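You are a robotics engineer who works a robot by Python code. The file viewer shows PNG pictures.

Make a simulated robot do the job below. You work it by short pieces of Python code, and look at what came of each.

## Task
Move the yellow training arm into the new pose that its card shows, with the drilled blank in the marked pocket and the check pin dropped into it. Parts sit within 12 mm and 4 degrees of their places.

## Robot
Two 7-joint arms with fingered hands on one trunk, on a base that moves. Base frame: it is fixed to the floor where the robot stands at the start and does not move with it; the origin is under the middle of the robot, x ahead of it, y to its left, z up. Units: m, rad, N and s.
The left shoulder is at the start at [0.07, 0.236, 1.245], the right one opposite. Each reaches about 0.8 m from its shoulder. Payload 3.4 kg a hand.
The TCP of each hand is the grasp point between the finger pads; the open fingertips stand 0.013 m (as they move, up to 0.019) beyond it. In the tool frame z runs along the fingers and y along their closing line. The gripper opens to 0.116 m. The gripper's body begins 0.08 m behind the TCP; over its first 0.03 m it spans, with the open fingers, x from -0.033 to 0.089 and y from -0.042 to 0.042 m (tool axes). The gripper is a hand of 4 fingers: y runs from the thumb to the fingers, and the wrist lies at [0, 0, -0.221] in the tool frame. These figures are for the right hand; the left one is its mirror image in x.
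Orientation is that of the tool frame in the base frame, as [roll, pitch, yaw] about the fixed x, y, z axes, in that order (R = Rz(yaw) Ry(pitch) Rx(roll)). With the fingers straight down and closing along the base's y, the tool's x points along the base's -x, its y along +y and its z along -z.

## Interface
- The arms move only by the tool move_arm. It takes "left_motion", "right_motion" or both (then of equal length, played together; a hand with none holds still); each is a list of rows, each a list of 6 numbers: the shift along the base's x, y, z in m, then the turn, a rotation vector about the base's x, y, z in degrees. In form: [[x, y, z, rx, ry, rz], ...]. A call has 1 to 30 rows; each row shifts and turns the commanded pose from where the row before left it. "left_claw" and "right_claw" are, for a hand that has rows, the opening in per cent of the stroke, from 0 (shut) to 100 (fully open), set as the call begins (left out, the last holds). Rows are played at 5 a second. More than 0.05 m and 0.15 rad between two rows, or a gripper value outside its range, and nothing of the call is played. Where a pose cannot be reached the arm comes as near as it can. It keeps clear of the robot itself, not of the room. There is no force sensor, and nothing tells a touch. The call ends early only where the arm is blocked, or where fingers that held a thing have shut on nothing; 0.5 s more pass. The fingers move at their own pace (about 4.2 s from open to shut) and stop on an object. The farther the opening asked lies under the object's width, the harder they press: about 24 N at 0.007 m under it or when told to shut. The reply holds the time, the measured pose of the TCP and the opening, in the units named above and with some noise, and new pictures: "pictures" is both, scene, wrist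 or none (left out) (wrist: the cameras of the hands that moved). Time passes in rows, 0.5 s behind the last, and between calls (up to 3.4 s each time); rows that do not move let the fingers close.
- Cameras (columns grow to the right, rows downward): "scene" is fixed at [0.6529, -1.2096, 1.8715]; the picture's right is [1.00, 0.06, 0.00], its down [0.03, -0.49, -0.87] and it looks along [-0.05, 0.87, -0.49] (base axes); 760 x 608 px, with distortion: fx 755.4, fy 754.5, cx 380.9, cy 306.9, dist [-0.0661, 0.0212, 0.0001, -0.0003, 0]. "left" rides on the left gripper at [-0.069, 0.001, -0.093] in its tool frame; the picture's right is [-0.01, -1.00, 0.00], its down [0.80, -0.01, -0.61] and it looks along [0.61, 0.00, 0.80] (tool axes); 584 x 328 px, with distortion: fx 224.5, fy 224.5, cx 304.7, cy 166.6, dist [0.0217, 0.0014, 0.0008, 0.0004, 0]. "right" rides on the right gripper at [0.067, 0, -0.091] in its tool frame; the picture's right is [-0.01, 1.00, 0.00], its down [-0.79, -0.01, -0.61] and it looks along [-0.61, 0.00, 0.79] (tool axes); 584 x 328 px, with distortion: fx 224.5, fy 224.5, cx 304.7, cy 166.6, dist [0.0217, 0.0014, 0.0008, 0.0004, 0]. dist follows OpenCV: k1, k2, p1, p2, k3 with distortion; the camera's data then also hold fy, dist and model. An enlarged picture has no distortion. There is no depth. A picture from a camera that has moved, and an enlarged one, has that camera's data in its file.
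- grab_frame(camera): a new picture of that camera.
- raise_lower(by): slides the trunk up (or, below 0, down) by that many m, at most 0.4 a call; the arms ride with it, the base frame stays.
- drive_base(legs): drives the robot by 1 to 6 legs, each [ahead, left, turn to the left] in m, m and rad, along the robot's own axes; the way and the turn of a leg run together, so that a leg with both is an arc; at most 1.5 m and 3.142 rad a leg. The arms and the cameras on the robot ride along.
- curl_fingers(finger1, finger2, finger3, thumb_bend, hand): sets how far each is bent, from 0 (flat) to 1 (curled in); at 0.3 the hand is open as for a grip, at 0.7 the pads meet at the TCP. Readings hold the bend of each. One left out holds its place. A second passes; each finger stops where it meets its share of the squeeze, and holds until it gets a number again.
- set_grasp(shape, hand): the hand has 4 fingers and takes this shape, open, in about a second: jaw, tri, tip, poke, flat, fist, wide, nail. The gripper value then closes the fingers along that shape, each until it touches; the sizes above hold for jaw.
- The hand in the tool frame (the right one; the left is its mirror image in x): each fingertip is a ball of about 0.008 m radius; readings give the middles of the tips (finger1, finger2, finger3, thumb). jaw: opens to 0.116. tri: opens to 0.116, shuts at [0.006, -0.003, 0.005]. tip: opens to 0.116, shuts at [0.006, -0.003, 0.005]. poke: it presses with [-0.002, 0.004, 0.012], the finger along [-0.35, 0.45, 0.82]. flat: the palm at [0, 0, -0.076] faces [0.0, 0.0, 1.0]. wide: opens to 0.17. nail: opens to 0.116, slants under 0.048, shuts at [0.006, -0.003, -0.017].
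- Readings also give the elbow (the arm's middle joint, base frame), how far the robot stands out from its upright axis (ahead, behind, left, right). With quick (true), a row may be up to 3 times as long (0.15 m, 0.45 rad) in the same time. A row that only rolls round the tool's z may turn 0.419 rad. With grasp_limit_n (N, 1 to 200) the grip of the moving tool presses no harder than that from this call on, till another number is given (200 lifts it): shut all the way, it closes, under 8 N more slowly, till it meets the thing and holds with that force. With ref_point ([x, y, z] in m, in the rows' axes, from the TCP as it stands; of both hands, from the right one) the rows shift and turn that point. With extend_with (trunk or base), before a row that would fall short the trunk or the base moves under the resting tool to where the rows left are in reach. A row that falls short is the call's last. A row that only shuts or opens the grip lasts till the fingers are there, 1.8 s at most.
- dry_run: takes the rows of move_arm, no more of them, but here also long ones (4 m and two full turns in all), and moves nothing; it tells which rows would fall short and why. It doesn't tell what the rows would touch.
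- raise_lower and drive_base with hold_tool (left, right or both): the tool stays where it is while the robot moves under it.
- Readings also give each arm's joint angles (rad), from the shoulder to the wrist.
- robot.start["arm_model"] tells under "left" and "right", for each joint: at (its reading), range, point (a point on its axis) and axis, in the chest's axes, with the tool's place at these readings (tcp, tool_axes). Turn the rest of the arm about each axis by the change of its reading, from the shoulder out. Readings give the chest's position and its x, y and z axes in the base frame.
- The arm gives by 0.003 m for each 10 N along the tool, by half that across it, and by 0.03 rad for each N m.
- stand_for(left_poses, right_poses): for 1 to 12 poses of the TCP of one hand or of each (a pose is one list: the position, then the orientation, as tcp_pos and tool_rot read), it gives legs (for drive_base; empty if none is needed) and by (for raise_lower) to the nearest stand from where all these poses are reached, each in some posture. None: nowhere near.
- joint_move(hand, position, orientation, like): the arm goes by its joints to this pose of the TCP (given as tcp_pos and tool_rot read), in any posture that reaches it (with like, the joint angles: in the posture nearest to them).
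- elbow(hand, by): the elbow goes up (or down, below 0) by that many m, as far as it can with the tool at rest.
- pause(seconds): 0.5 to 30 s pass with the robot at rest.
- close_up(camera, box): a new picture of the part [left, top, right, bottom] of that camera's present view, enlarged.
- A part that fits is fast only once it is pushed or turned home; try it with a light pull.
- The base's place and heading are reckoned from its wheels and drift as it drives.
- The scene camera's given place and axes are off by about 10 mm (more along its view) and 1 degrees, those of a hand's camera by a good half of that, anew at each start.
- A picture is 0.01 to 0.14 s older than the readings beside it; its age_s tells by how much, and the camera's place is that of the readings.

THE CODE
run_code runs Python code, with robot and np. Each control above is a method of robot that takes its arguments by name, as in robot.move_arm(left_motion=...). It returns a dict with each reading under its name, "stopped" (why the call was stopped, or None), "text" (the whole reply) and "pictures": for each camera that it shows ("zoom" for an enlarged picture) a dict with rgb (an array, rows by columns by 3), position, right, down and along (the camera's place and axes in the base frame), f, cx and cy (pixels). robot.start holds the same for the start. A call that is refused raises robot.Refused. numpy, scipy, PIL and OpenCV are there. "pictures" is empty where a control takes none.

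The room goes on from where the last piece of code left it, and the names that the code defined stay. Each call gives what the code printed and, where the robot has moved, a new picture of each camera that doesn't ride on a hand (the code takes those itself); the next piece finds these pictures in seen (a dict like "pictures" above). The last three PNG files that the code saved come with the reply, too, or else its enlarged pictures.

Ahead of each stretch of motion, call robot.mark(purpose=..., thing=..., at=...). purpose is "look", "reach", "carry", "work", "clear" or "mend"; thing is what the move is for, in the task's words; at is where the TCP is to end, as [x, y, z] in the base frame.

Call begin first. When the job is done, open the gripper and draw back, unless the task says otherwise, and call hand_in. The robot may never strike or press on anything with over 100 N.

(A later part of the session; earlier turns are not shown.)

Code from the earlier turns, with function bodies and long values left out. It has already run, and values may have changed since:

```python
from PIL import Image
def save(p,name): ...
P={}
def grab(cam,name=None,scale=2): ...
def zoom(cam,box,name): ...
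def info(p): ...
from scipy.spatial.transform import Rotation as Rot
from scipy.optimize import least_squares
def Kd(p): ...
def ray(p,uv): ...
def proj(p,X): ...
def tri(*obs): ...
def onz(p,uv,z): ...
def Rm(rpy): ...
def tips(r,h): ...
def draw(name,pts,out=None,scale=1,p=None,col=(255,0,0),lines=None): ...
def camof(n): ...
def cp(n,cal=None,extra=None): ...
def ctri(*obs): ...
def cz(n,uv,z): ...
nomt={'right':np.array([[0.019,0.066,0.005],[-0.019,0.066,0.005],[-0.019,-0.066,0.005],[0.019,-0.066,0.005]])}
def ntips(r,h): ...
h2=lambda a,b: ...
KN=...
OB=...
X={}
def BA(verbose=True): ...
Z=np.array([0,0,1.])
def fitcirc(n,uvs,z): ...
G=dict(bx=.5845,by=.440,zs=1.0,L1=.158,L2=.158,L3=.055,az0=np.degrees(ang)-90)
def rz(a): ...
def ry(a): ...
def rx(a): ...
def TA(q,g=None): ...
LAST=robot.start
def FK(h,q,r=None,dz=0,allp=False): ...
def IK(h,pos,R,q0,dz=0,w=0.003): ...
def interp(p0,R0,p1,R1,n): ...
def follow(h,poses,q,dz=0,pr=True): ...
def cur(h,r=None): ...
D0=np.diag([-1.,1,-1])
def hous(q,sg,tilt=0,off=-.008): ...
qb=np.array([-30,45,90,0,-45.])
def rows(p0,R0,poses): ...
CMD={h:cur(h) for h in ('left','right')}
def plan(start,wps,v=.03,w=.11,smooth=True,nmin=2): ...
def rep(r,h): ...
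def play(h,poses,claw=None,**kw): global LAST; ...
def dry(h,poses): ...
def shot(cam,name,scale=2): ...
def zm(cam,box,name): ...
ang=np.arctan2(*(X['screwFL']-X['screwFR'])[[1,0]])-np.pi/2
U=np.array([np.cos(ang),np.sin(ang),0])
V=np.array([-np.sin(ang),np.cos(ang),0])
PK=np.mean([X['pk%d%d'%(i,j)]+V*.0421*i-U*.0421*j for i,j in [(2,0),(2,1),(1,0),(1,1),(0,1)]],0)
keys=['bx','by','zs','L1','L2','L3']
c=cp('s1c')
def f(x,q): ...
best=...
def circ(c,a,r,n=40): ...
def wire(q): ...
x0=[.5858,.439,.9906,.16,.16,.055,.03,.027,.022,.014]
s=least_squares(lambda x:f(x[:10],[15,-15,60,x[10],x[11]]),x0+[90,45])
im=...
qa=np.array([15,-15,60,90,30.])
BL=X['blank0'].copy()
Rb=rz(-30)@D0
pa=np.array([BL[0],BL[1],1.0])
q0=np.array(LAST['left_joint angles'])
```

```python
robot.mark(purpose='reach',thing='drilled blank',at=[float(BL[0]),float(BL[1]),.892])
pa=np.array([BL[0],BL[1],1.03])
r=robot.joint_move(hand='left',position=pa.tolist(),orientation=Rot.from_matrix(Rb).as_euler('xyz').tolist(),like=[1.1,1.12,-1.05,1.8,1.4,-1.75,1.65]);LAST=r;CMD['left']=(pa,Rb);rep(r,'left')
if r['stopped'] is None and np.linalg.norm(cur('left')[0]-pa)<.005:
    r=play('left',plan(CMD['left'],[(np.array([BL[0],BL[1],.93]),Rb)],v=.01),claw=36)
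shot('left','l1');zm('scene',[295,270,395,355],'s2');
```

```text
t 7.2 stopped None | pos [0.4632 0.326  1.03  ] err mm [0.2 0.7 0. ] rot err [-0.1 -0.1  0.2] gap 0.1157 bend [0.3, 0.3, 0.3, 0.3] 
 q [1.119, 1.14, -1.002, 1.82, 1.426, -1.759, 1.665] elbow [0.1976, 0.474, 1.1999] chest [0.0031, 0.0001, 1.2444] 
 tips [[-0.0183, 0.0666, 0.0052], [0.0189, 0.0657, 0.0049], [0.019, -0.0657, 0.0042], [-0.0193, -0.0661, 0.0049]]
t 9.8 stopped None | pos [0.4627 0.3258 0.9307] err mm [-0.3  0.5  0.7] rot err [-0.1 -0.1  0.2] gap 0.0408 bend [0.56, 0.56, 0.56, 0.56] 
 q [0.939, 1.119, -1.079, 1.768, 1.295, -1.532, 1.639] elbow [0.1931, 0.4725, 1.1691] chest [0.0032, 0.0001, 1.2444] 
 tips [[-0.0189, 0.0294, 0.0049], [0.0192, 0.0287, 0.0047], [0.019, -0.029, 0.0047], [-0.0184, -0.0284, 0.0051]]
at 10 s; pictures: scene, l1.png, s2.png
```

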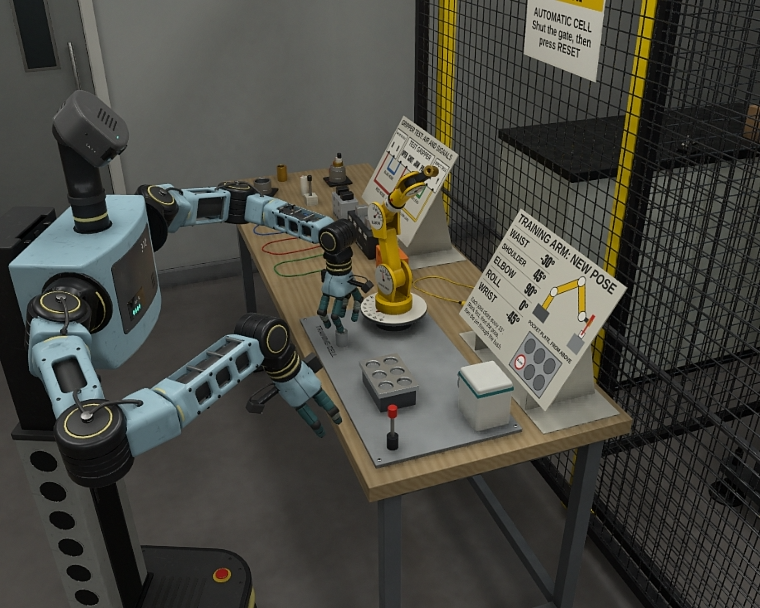

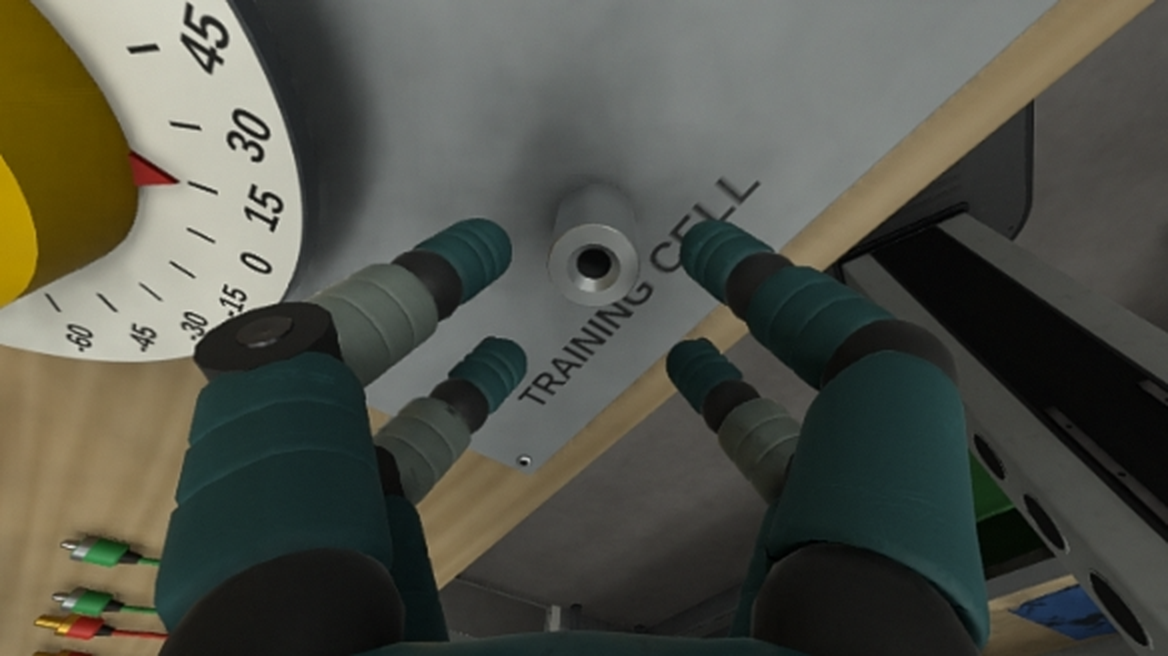

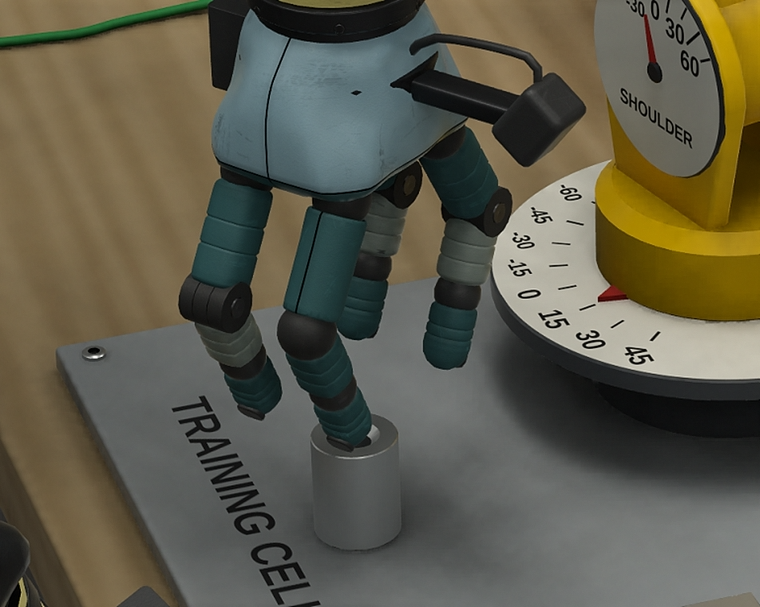

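```python
def mtips(r,h,n=None):
    t=np.array(r[h+'_fingertips']);t[:,0]=nomt[h][:,0];t[:,2]=.005
    return np.array(r[h+'_tcp_pos'])+t@Rm(r[h+'_tool_rot']).T
zm('left',[220,80,380,240],'l1a')
tl=mtips(LAST,'left')
draw('l1',list(tl)+[BL,X['screwFL']],p=cp('l1'),scale=2,lines=[circ(BL,Z,.015)]);draw('s2',tl,p=cp('s2'),lines=[circ(t,cp('s2')['along'],.008) for t in tl])
print(proj(cp('l1a'),[BL,X['screwFL']]))
```

```text
[[288.46   113.5785]
 [213.4264 310.6313]]
at 10 s; pictures: l1a.png, l1_d.png, s2_d.png
```

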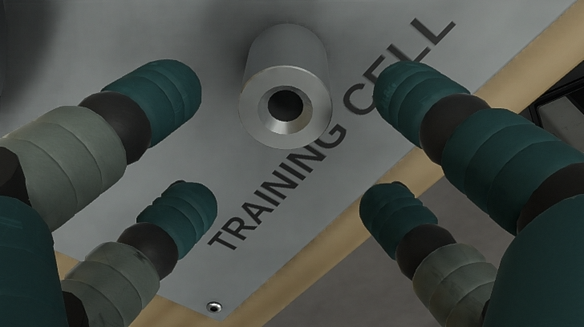

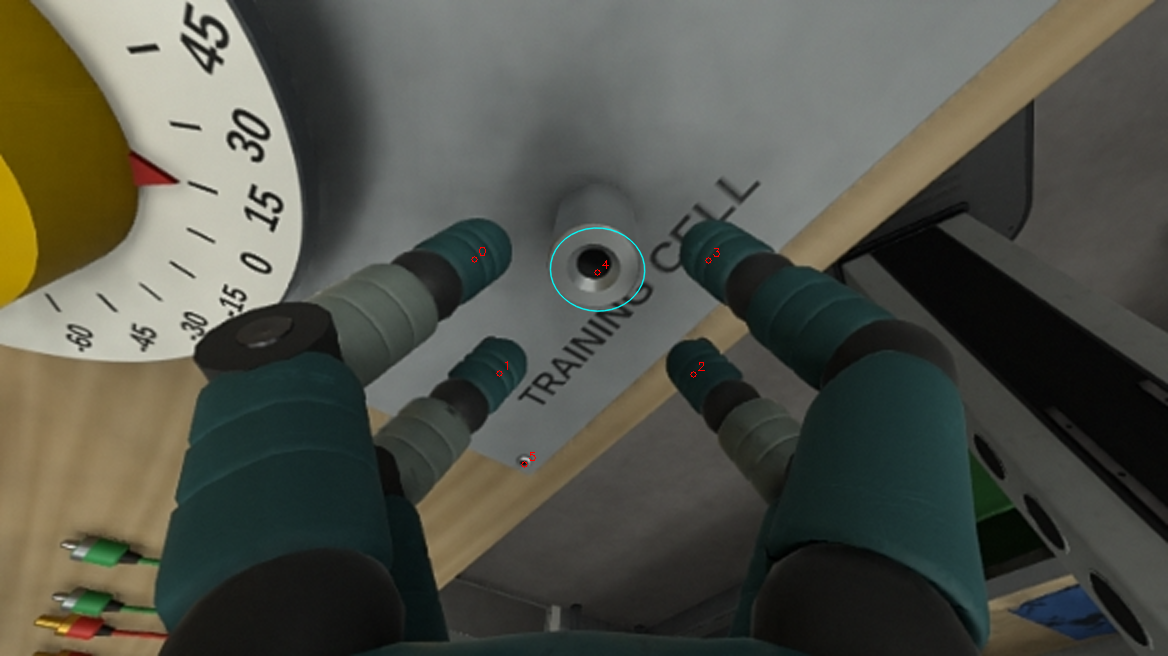

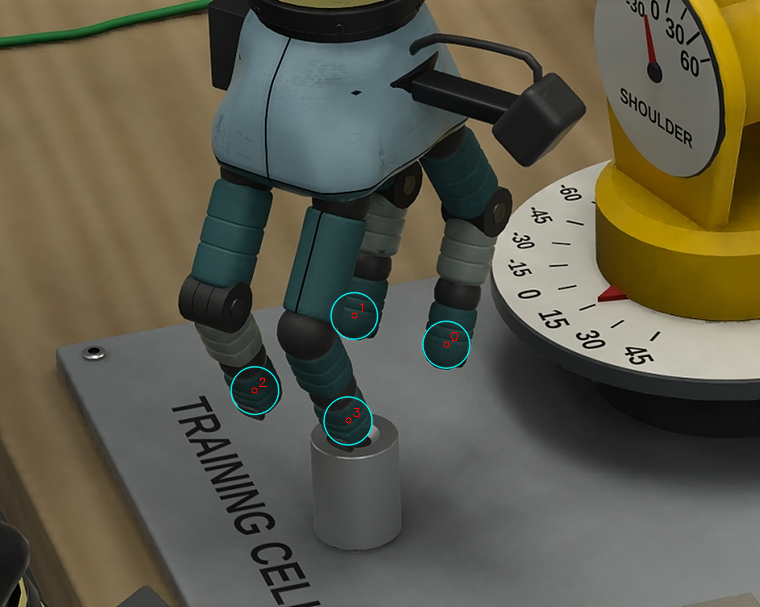

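```python
OB['blank0'].append(('l1a',(285,109)));OB['screwFL']=[('s2',(93,351.5)),('l0a',(215.5,131.5)),('l1a',(214,307))]
KN+=[('l1',h2(*uv),tl[i],.0012) for i,uv in enumerate([(478,252),(500,365),(694,367),(713,254)])]
KN+=[('s2',uv,tl[i],.0015) for i,uv in enumerate([(446,345),(356,316),(256,391),(347,422)])]
BA(False);BL=X['blank0'].copy()
PK=np.mean([X['pk%d%d'%(i,j)]+V*.0421*i-U*.0421*j for i,j in [(2,0),(2,1),(1,0),(1,1),(0,1)]],0);print(BL,PK)
pg=np.array([BL[0],BL[1]-.0004,.892])
r=play('left',plan(CMD['left'],[(pg,Rb)],v=.012),claw=30)
r=play('left',[CMD['left']],claw=0,grasp_limit_n=14)
shot('left','l2');zm('scene',[295,280,395,365],'s3');
```

```text
{'scene': array([-0.0008,  0.006 , -0.0133, -0.0119, -0.003 ,  0.0124]), 'left': array([ 0.0029,  0.0011, -0.0007, -0.0002,  0.0014,  0.0017]), 'right': array([ 0.0063, -0.0058, -0.0151, -0.0052, -0.0077,  0.0074])} 11.375007988546884
[0.4629 0.3273 0.8978] [0.5499 0.1632 0.9142]
t 11.3 stopped None | pos [0.4618 0.3277 0.8922] err mm [-1.1  0.8  0.2] rot err [-0.1 -0.1  0.2] gap 0.0337 bend [0.58, 0.58, 0.58, 0.59] 
 q [0.876, 1.094, -1.107, 1.723, 1.248, -1.449, 1.623] elbow [0.1905, 0.4684, 1.1578] chest [0.0032, 0.0, 1.2444] 
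 tips [[-0.0192, 0.0253, 0.0044], [0.0187, 0.0253, 0.0051], [0.0188, -0.0257, 0.0052], [-0.0191, -0.0249, 0.0053]]
t 13.2 stopped None | pos [0.462  0.3278 0.8921] err mm [-0.9  0.9  0.1] rot err [-0.1 -0.1  0.2] gap 0.0014 bend [0.71, 0.7, 0.7, 0.74] 
 q [0.876, 1.096, -1.107, 1.723, 1.246, -1.449, 1.623] elbow [0.1935, 0.4667, 1.1595] chest [0.0033, 0.0001, 1.2444] 
 tips [[-0.0192, 0.0067, 0.0033], [0.0194, 0.0077, 0.0039], [0.0189, -0.0089, 0.0043], [-0.0204, -0.0012, 0.0018]]
at 13 s; pictures: scene, l2.png, s3.png
```

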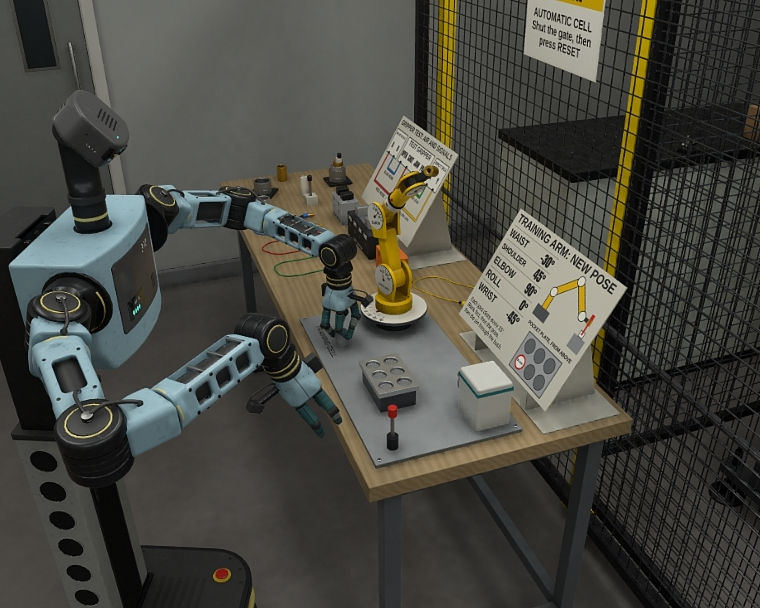

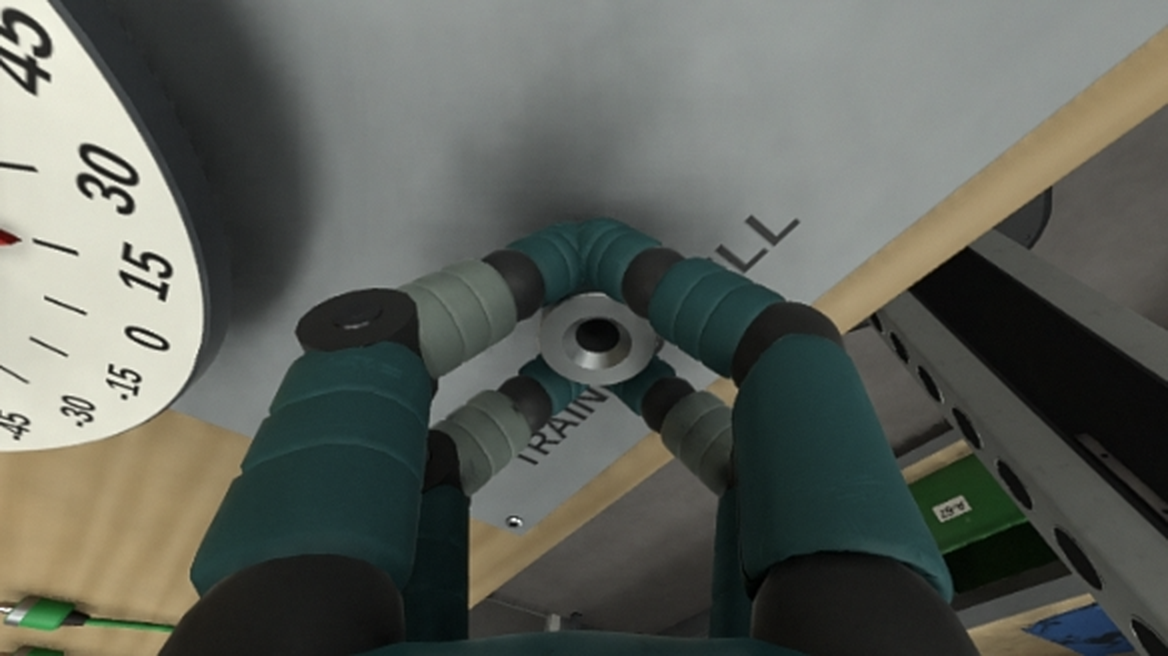

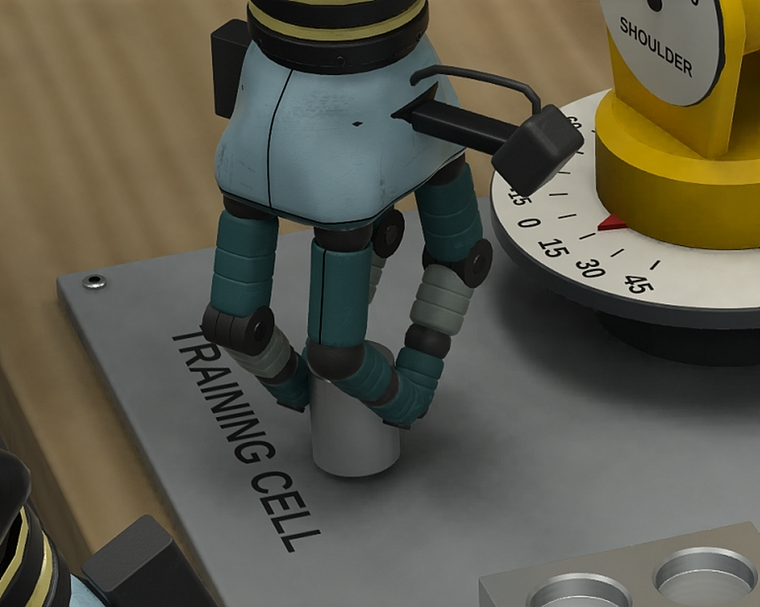

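```python
zm('left',[240,120,360,220],'l2a');R_l2=LAST
robot.mark(purpose='carry',thing='drilled blank',at=[float(PK[0]),float(PK[1]),.94])
r=play('left',plan(CMD['left'],[(pg+[0,0,.012],Rb)],v=.008))
zm('left',[240,120,360,220],'l3a');zm('scene',[295,280,395,365],'s4');
```

```text
t 14.4 stopped None | pos [0.4633 0.3273 0.9027] err mm [ 0.4  0.4 -1.3] rot err [-0.1 -0.1  0.2] gap 0.0012 bend [0.71, 0.71, 0.7, 0.73] 
 q [0.892, 1.101, -1.093, 1.737, 1.26, -1.475, 1.627] elbow [0.1914, 0.4667, 1.1612] chest [0.0033, 0.0001, 1.2444] 
 tips [[-0.0192, 0.0067, 0.0033], [0.0183, 0.0074, 0.0033], [0.0189, -0.0089, 0.0043], [-0.0204, -0.0012, 0.0018]]
at 14 s; pictures: scene, l2a.png, l3a.png, s4.png
```

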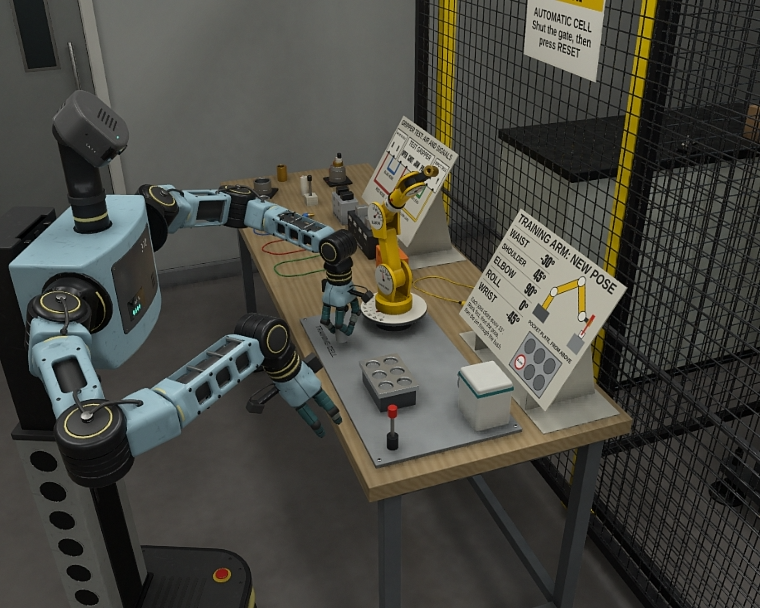

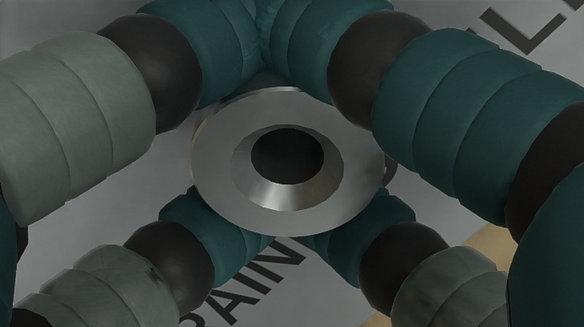

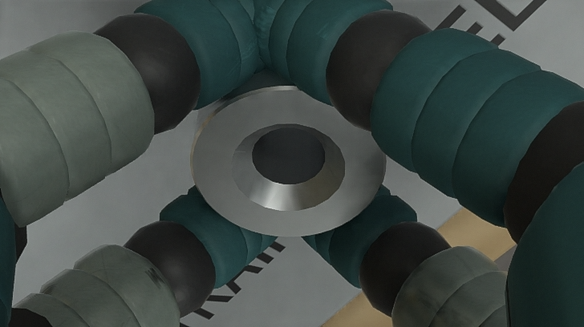

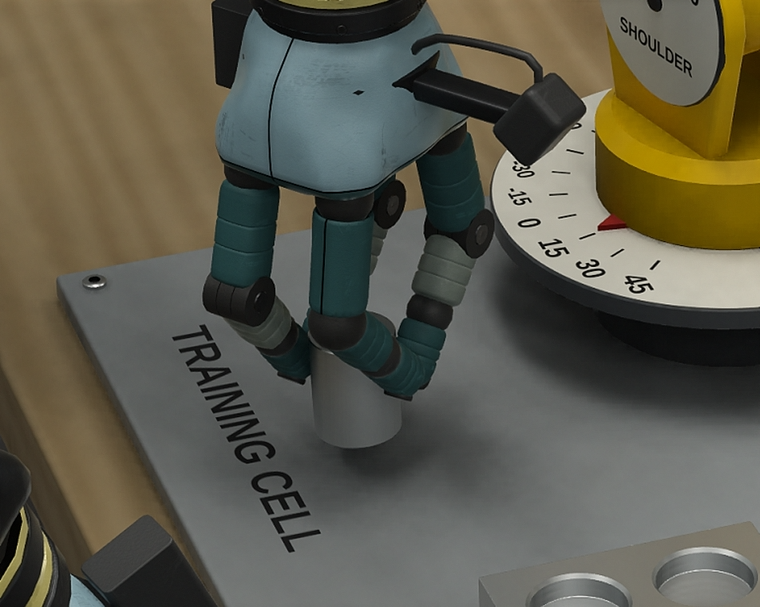

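```python
pt=np.array([PK[0]-.0005,PK[1]+.0002,.952])
pl=plan(CMD['left'],[(np.array([.468,.315,.955]),Rb),(np.array([.505,.245,.982]),Rb),(pt+[-.003,.005,.024],Rb),(pt,Rb)],v=.018)
r=play('left',pl)
zm('left',[220,40,380,220],'l4a');zm('scene',[340,325,420,395],'s5');zm('right',[400,120,520,210],'r2a');
```

```text
t 18.0 stopped None | pos [0.5486 0.1612 0.9522] err mm [-0.8 -2.2  0.2] rot err [-0.1 -0.1  0.2] gap 0.0003 bend [0.71, 0.71, 0.7, 0.71] 
 q [1.168, 0.52, -1.18, 1.354, 1.189, -1.662, 1.796] elbow [0.3029, 0.3456, 1.1543] chest [0.0043, -0.0005, 1.2456] 
 tips [[-0.0188, 0.0066, 0.0033], [0.0183, 0.0074, 0.0033], [0.0189, -0.0089, 0.0043], [-0.0204, -0.0012, 0.0018]]
at 18 s; pictures: scene, l4a.png, s5.png, r2a.png
```

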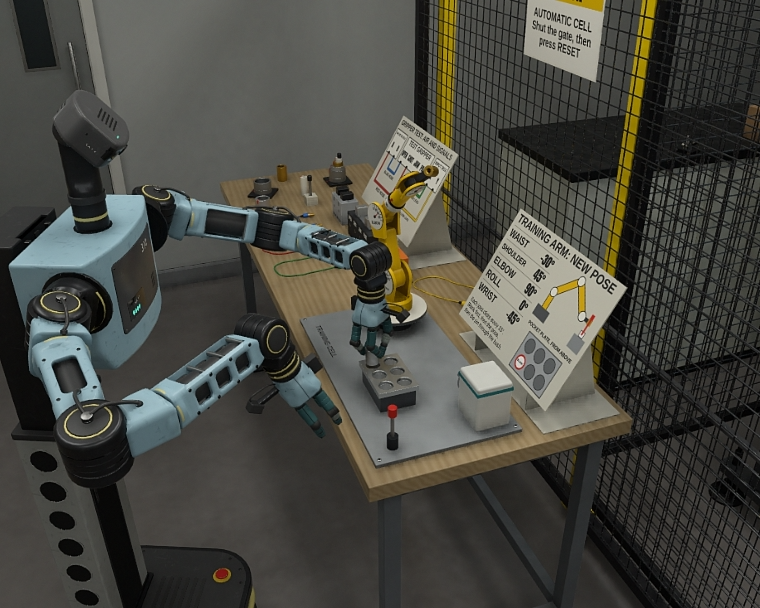

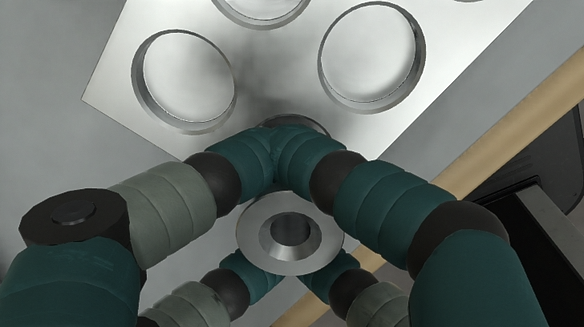

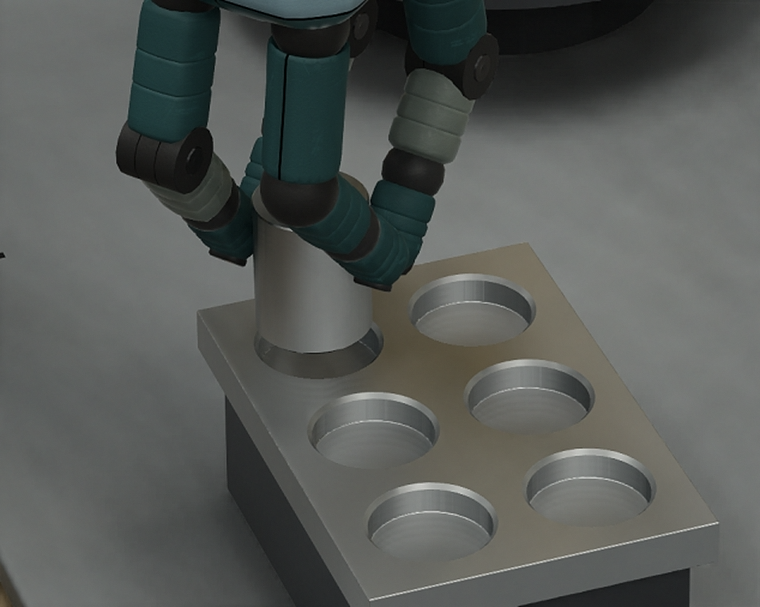

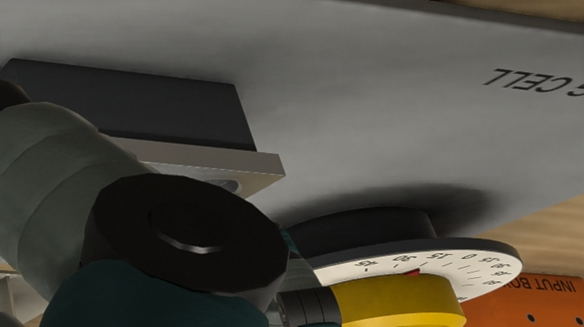

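```python
zt=PK[2]
for n,uv in [('pk10',(371,59)),('pk01',(184,84)),('plBL',(81,99))]: print(n,(cz('l4a',uv,zt)-X[n])*1000)
print('top',cz('l4a',(290,237),.9522+.0062),'PK',PK)
print('before',cz('l2a',(288,168),.8983))
print(fitcirc('s5',[(257,322),(268,340),(290,349),(314,352),(340,348),(360,338),(371,320)],.9522-.0338))
print(fitcirc('s3',[(313,452),(322,467),(338,474),(356,477),(376,474),(392,465),(400,451)],.8583))
print(cz('s5',(318.5,340.5),zt))
pc=cur('left')[0]+[.0009,-.0005,0]
draw('s5',[],p=cp('s5'),lines=[circ(PK,Z,.017),circ(pc-[0,0,.0338],Z,.015),circ(pc+[0,0,.0062],Z,.015)])
draw('l4a',[],p=cp('l4a'),scale=2,lines=[circ(k,Z,.017) for k in (PK,X['pk10'],X['pk01'])]+[circ(pc+[0,0,.0062],Z,.015)])
```

```text
pk10 [ 0.9809 -0.9612 -0.0291]
pk01 [ 0.6572 -0.5741 -0.0048]
plBL [0.3445 0.6118 0.0229]
top [0.5488 0.1624 0.9584] PK [0.5499 0.1632 0.9142]
before [0.462  0.3276 0.8983]
(array([0.5486, 0.1669]), np.float64(0.014739390899073754), array([-0.    ,  0.0001, -0.0001,  0.    ,  0.    ,  0.    , -0.    ]))
(array([0.4616, 0.332 ]), np.float64(0.014977562051013629), array([ 0.0003, -0.0003, -0.0004,  0.0003,  0.0003, -0.0002, -0.0001]))
[0.55   0.1634 0.9142]
at 18 s; pictures: s5_d.png, l4a_d.png
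```

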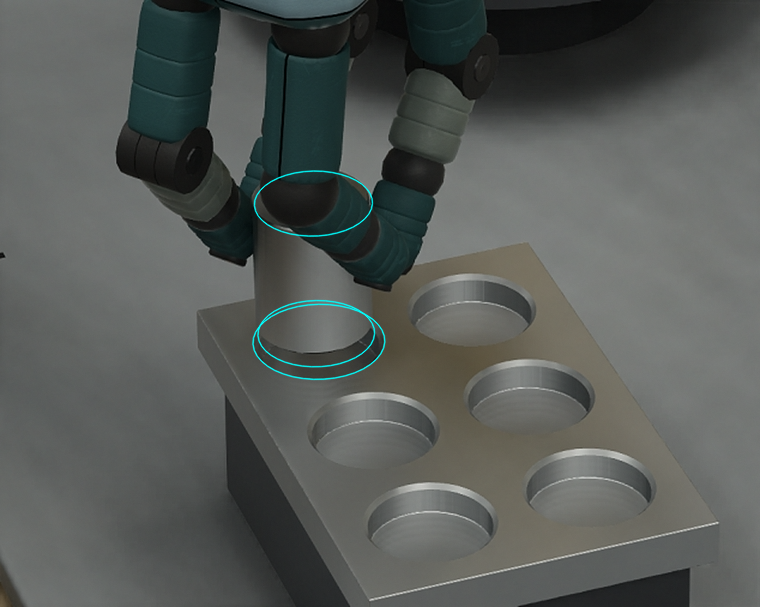

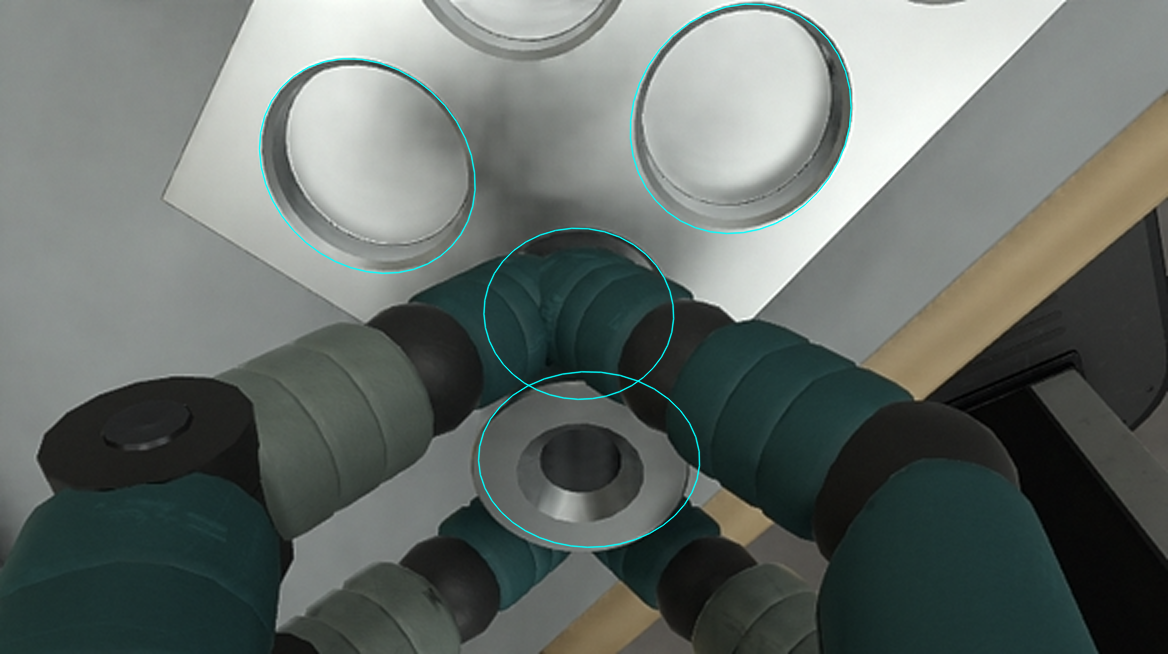

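```python
p1=CMD['left'][0]+[.0014,.0008,-.002]
r=play('left',[(p1,Rb),(p1-[0,0,.002],Rb),(p1-[0,0,.005],Rb),(p1-[0,0,.009],Rb),(p1-[0,0,.012],Rb)])
zm('left',[220,40,380,220],'l5a');zm('scene',[340,325,420,395],'s6');
```

```text
t 19.4 stopped None | pos [0.5512 0.1638 0.9378] err mm [ 0.4 -0.4 -0.2] rot err [-0.1 -0.1  0.2] gap 0.0003 bend [0.71, 0.71, 0.7, 0.71] 
 q [1.15, 0.513, -1.187, 1.328, 1.175, -1.634, 1.782] elbow [0.3033, 0.3463, 1.1535] chest [0.0042, -0.0006, 1.2456] 
 tips [[-0.0188, 0.0066, 0.0033], [0.019, 0.0067, 0.0038], [0.0189, -0.0089, 0.0043], [-0.0204, -0.0012, 0.0018]]
at 19 s; pictures: scene, l5a.png, s6.png
```

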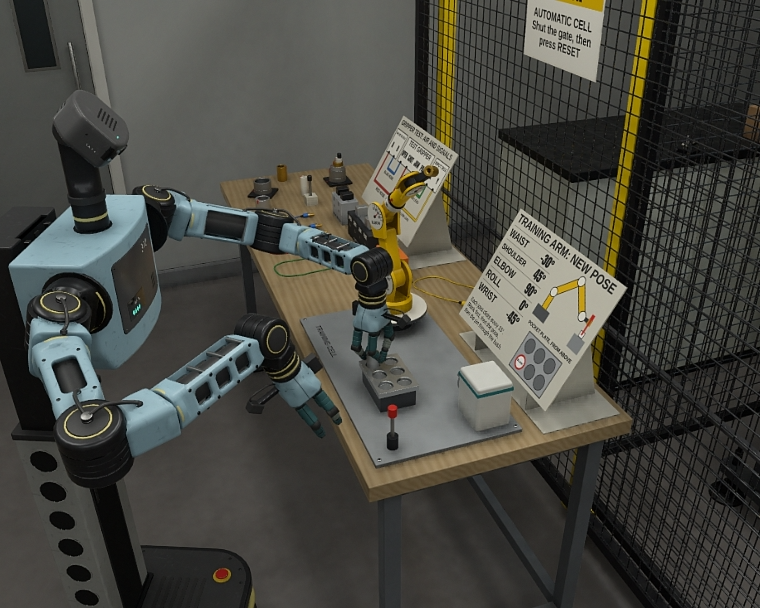

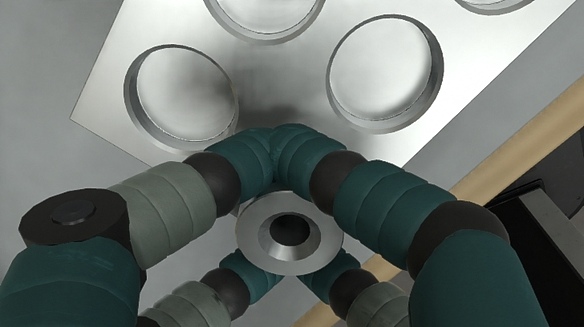

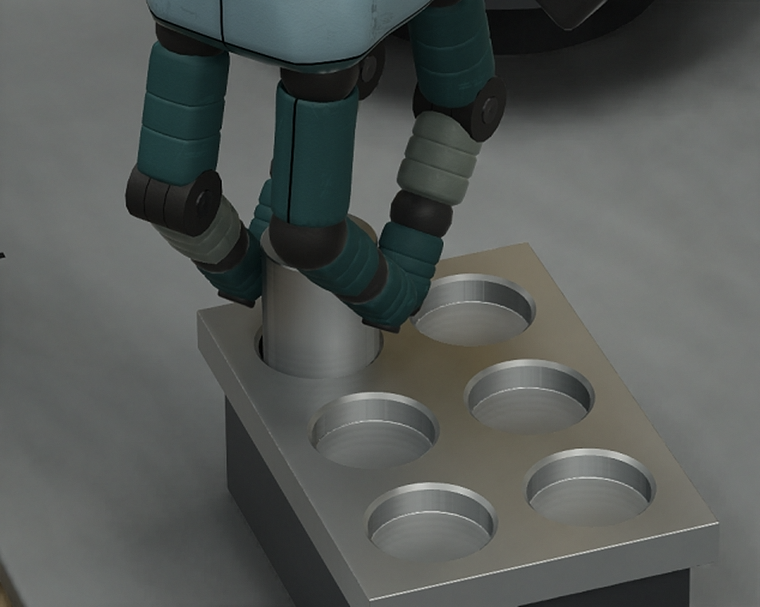

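```python
def bushpose(q,tilt,back=0,ax=0):
    t=TA(q);_,R=hous(q,-1,tilt)
    return t['B']+ax*t['R4'][:,0]-R@np.array([.019,0,.005+back]),R
def segd(p,a,b):
    u=np.clip(np.dot(p-a,b-a)/np.dot(b-a,b-a),0,1);return np.linalg.norm(p-a-u*(b-a))
def handpts(p,R,h,gap):
    m=-1 if h=='left' else 1;y=gap/2+.008;L=[]
    for sx in (1,-1):
        for sy in (1,-1):
            L+=[([sx*.019,sy*y,.005],.008),([sx*.019,sy*(.035+y*.5),-.035],.011),([sx*.019,sy*.03,-.085],.016)]
    L+=[([m*.072,0,-.097],.02),([0,0,-.14],.04),([0,0,-.22],.05)]
    return [(p+R@np.array(a),r) for a,r in L]
def clear(poses,q,h='left',gap=.045):
    t=TA(q);caps=[(t['S']-[0,0,.1],t['S'],.052),(t['S'],t['E'],.043),(t['E'],t['W'],.03),(t['W'],t['B'],.018)]
    return np.round([min(segd(a,c0,c1)-r-rc for a,r in handpts(p,R,h,gap) for c0,c1,rc in caps) for p,R in poses],3)
qw=qa.copy();qw[4]=-45
print(hous(qa,-1,-15)[1][:,2],hous(qb,-1,-15)[1][:,2])
def qpath(u):
    q=qw+(qb-qw)*u;q[0]=qw[0]+(qb[0]-qw[0])*np.clip((u-.3)/.6,0,1);return q
for tilt in (0,-10,-20):
    pre,Rp=bushpose(qa,10,.06)
    Rmid=interp(pre,Rb,pre,Rp,10)[6][1]
    wps=[(CMD['left'][0]+[0,0,.05],Rb),(np.array([.562,.215,1.2]),Rmid),(bushpose(qa,10,.10)[0]-[0,0,.008],Rp),(pre,Rp)]
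    path=wps+[bushpose(qa,10),bushpose((qa+qw)/2,(10+tilt)/2),bushpose(qw,tilt)]+[hous(qpath(u),-1,tilt) for u in np.linspace(0,1,9)]
    print(tilt);dry('left',path)
    q=np.array(LAST['left_joint angles'])
    for a in (path[:5],path[5:8],path[8:12],path[12:]): q=follow('left',a,q)
print(clear(plan(CMD['left'],wps),qa))
```

```text
[0.8754 0.4475 0.183 ] [ 0.0626  0.4961 -0.866 ]
0
every row is in reach
left fingertips at the last pose, as now bent (base frame): [[0.565, 0.21, 0.98], [0.568, 0.237, 1.007], [0.552, 0.239, 1.007], [0.556, 0.209, 0.981]]
  q [ 1.81  0.73 -1.64  1.5   0.3  -1.57  2.25] err 0.0001 elbow [0.29 0.4  1.3 ]
  q [ 1.74  1.06 -1.75  1.91  0.06 -1.5   2.41] err 0.0 elbow [0.23 0.46 1.27]
  q [ 1.8   0.75 -1.71  1.56  0.99 -1.33  1.29] err 0.0 elbow [0.29 0.4  1.29]
  q [ 1.62  0.26 -1.96  1.22  1.22 -1.82  0.82] err 0.0 elbow [0.34 0.28 1.25]
-10
every row is in reach
left fingertips at the last pose, as now bent (base frame): [[0.564, 0.207, 0.982], [0.568, 0.238, 1.004], [0.552, 0.24, 1.004], [0.556, 0.206, 0.983]]
  q [ 1.81  0.73 -1.64  1.5   0.3  -1.57  2.25] err 0.0001 elbow [0.29 0.4  1.3 ]
  q [ 1.71  1.15 -1.8   1.96 -0.14 -1.36  2.49] err 0.0 elbow [0.21 0.47 1.26]
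  q [ 1.85  0.87 -1.78  1.64  1.07 -1.11  1.25] err 0.0 elbow [0.26 0.42 1.3 ]
  q [ 1.7   0.34 -1.99  1.29  1.37 -1.69  0.8 ] err 0.0 elbow [0.34 0.3  1.27]
-20
every row is in reach
left fingertips at the last pose, as now bent (base frame): [[0.564, 0.205, 0.985], [0.568, 0.239, 1.001], [0.552, 0.241, 1.001], [0.556, 0.204, 0.986]]
  q [ 1.81  0.73 -1.64  1.5   0.3  -1.57  2.25] err 0.0001 elbow [0.29 0.4  1.3 ]
  q [ 1.68  1.23 -1.84  1.97 -0.37 -1.21  2.61] err 0.0 elbow [0.19 0.48 1.25]
  q [ 1.93  0.96 -1.89  1.68  1.18 -0.87  1.16] err 0.0001 elbow [0.24 0.44 1.3 ]
  q [ 1.78  0.41 -2.06  1.33  1.54 -1.53  0.75] err 0.0 elbow [0.33 0.32 1.29]
[0.161 0.159 0.168 0.177 0.185 0.188 0.175 0.164 0.154 0.146 0.139 0.127
 0.115 0.099 0.084 0.072 0.06  0.043 0.035]
at 19 s; pictures: scene
```

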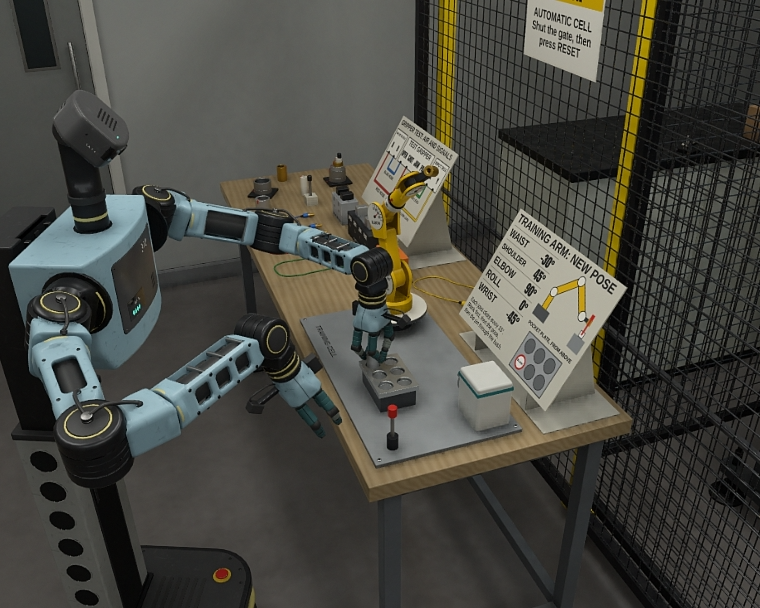

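```python
robot.mark(purpose='clear',thing='drilled blank',at=(CMD['left'][0]+[0,0,.05]).tolist())
r=play('left',[CMD['left']],claw=38)
zm('scene',[340,325,420,395],'s7')
pre,Rp=bushpose(qa,25,.055)
Rmid=interp(pre,Rb,pre,Rp,10)[6][1]
wps=[(CMD['left'][0]+[0,0,.05],Rb),(np.array([.585,.205,1.22]),Rmid),(bushpose(qa,25,.095)[0]-[0,0,.012],Rp),(pre,Rp)]
pl=plan(CMD['left'],wps);print(clear(pl,qa),wps[2][0],pre)
d=robot.dry_run(left_motion=rows(*CMD['left'],pl))['text'];print(d)
if 'every row' in d and LAST['left_finger_gap']>.035:
    robot.mark(purpose='reach',thing='training arm (bush on its wrist)',at=bushpose(qa,25)[0].tolist())
    r=play('left',pl)
    shot('left','l6');zm('scene',[320,110,480,400],'s8')
```

```text
t 20.6 stopped None | pos [0.5513 0.1637 0.9378] err mm [ 0.5 -0.5 -0.2] rot err [-0.1 -0.1  0.2] gap 0.0443 bend [0.55, 0.55, 0.55, 0.55] 
 q [1.15, 0.513, -1.187, 1.328, 1.173, -1.634, 1.782] elbow [0.3033, 0.3463, 1.1535] chest [0.0043, -0.0005, 1.2456] 
 tips [[-0.0191, 0.0299, 0.0057], [0.0187, 0.0305, 0.0046], [0.0184, -0.03, 0.0045], [-0.0191, -0.0302, 0.005]]
[0.161 0.159 0.168 0.18  0.188 0.18  0.164 0.152 0.143 0.137 0.126 0.116
 0.102 0.089 0.078 0.066 0.048 0.037] [0.6329 0.2893 1.3213] [0.6542 0.321  1.3213]
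every row is in reach
left fingertips at the last pose, as now bent (base frame): [[0.658, 0.337, 1.353], [0.63, 0.347, 1.329], [0.656, 0.312, 1.287], [0.684, 0.304, 1.311]]
t 24.7 stopped None | pos [0.6542 0.3211 1.3214] err mm [0.  0.1 0.1] rot err [-0.   0.1  0.1] gap 0.0439 bend [0.55, 0.55, 0.55, 0.55] 
 q [2.121, 0.461, -1.958, 1.304, 0.803, -1.731, 2.337] elbow [0.2948, 0.3344, 1.3698] chest [0.0044, -0.0003, 1.2456] 
 tips [[-0.0191, 0.0299, 0.0057], [0.0187, 0.0305, 0.0046], [0.019, -0.031, 0.005], [-0.0191, -0.0302, 0.005]]
at 25 s; pictures: scene, s7.png, l6.png, s8.png
```

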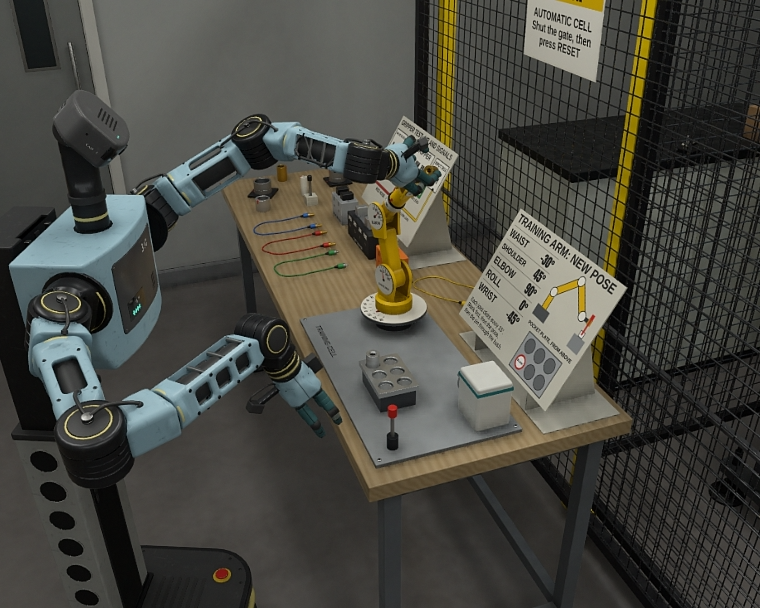

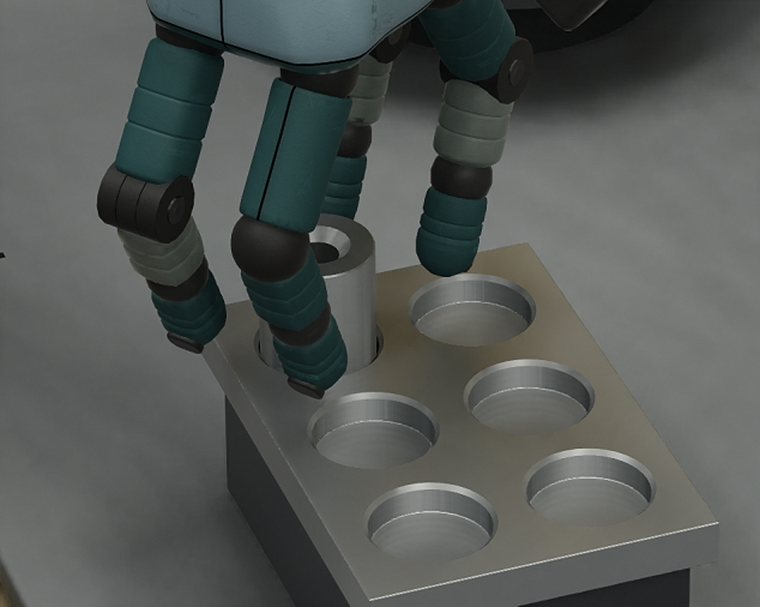

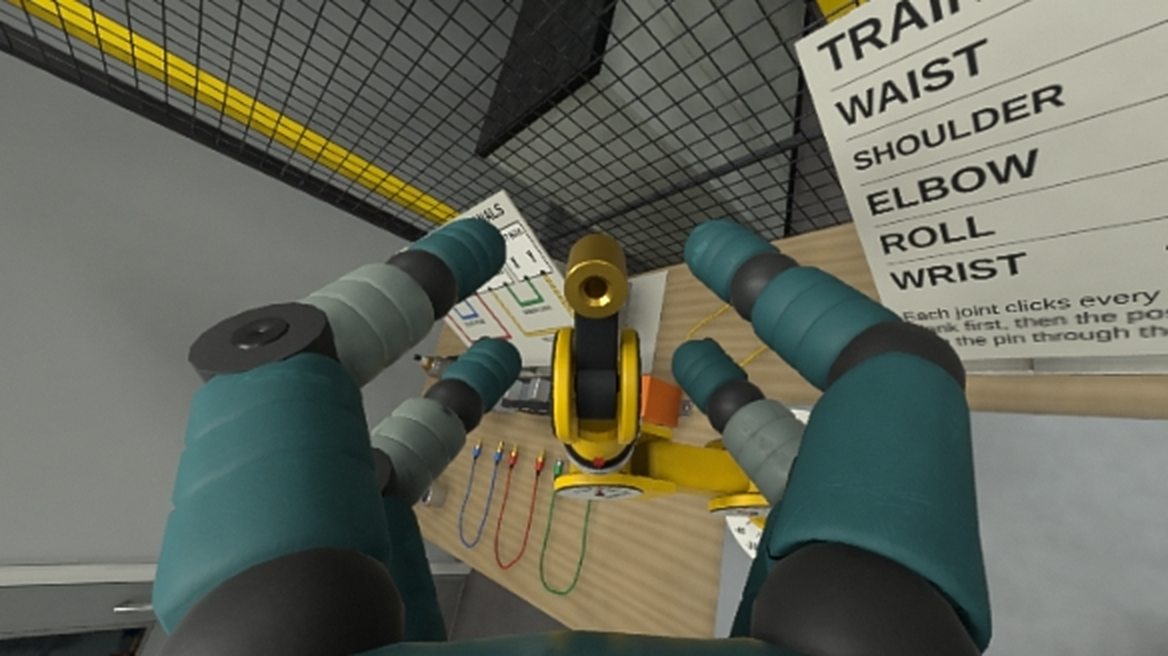

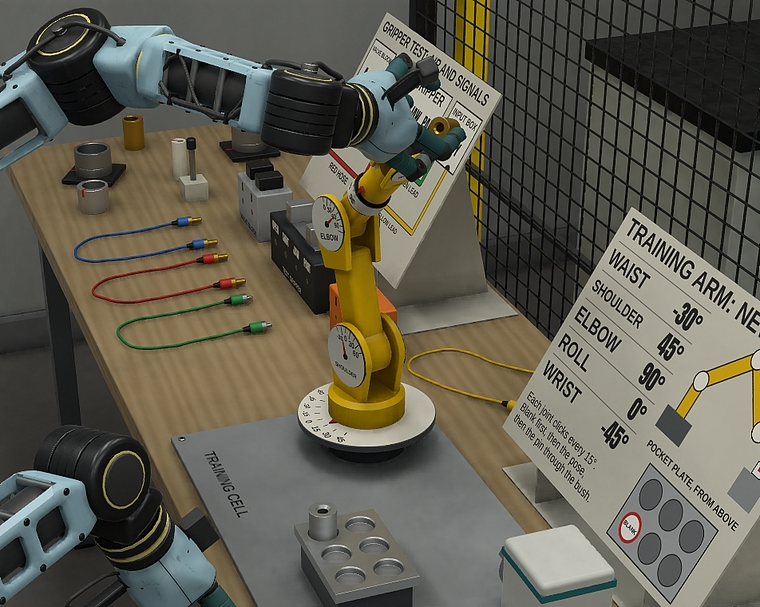

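```python
zm('left',[240,105,360,260],'l6a')
t=TA(qa)
print(ctri(('s1c',(582,131)),('l6',h2(595,289))),t['B']-.014*t['R4'][:,0],t['B'])
draw('l6a',[t['B']-.014*t['R4'][:,0],X['elhub']],p=cp('l6a'),scale=2,lines=wire(qa))
zm('scene',[340,325,420,395],'s9');
```

```text
(array([0.6673, 0.3727, 1.2924]), [0.0008, 0.0008]) [0.6658 0.3618 1.2962] [0.6723 0.3732 1.2912]
at 25 s; pictures: l6a.png, l6a_d.png, s9.png
```

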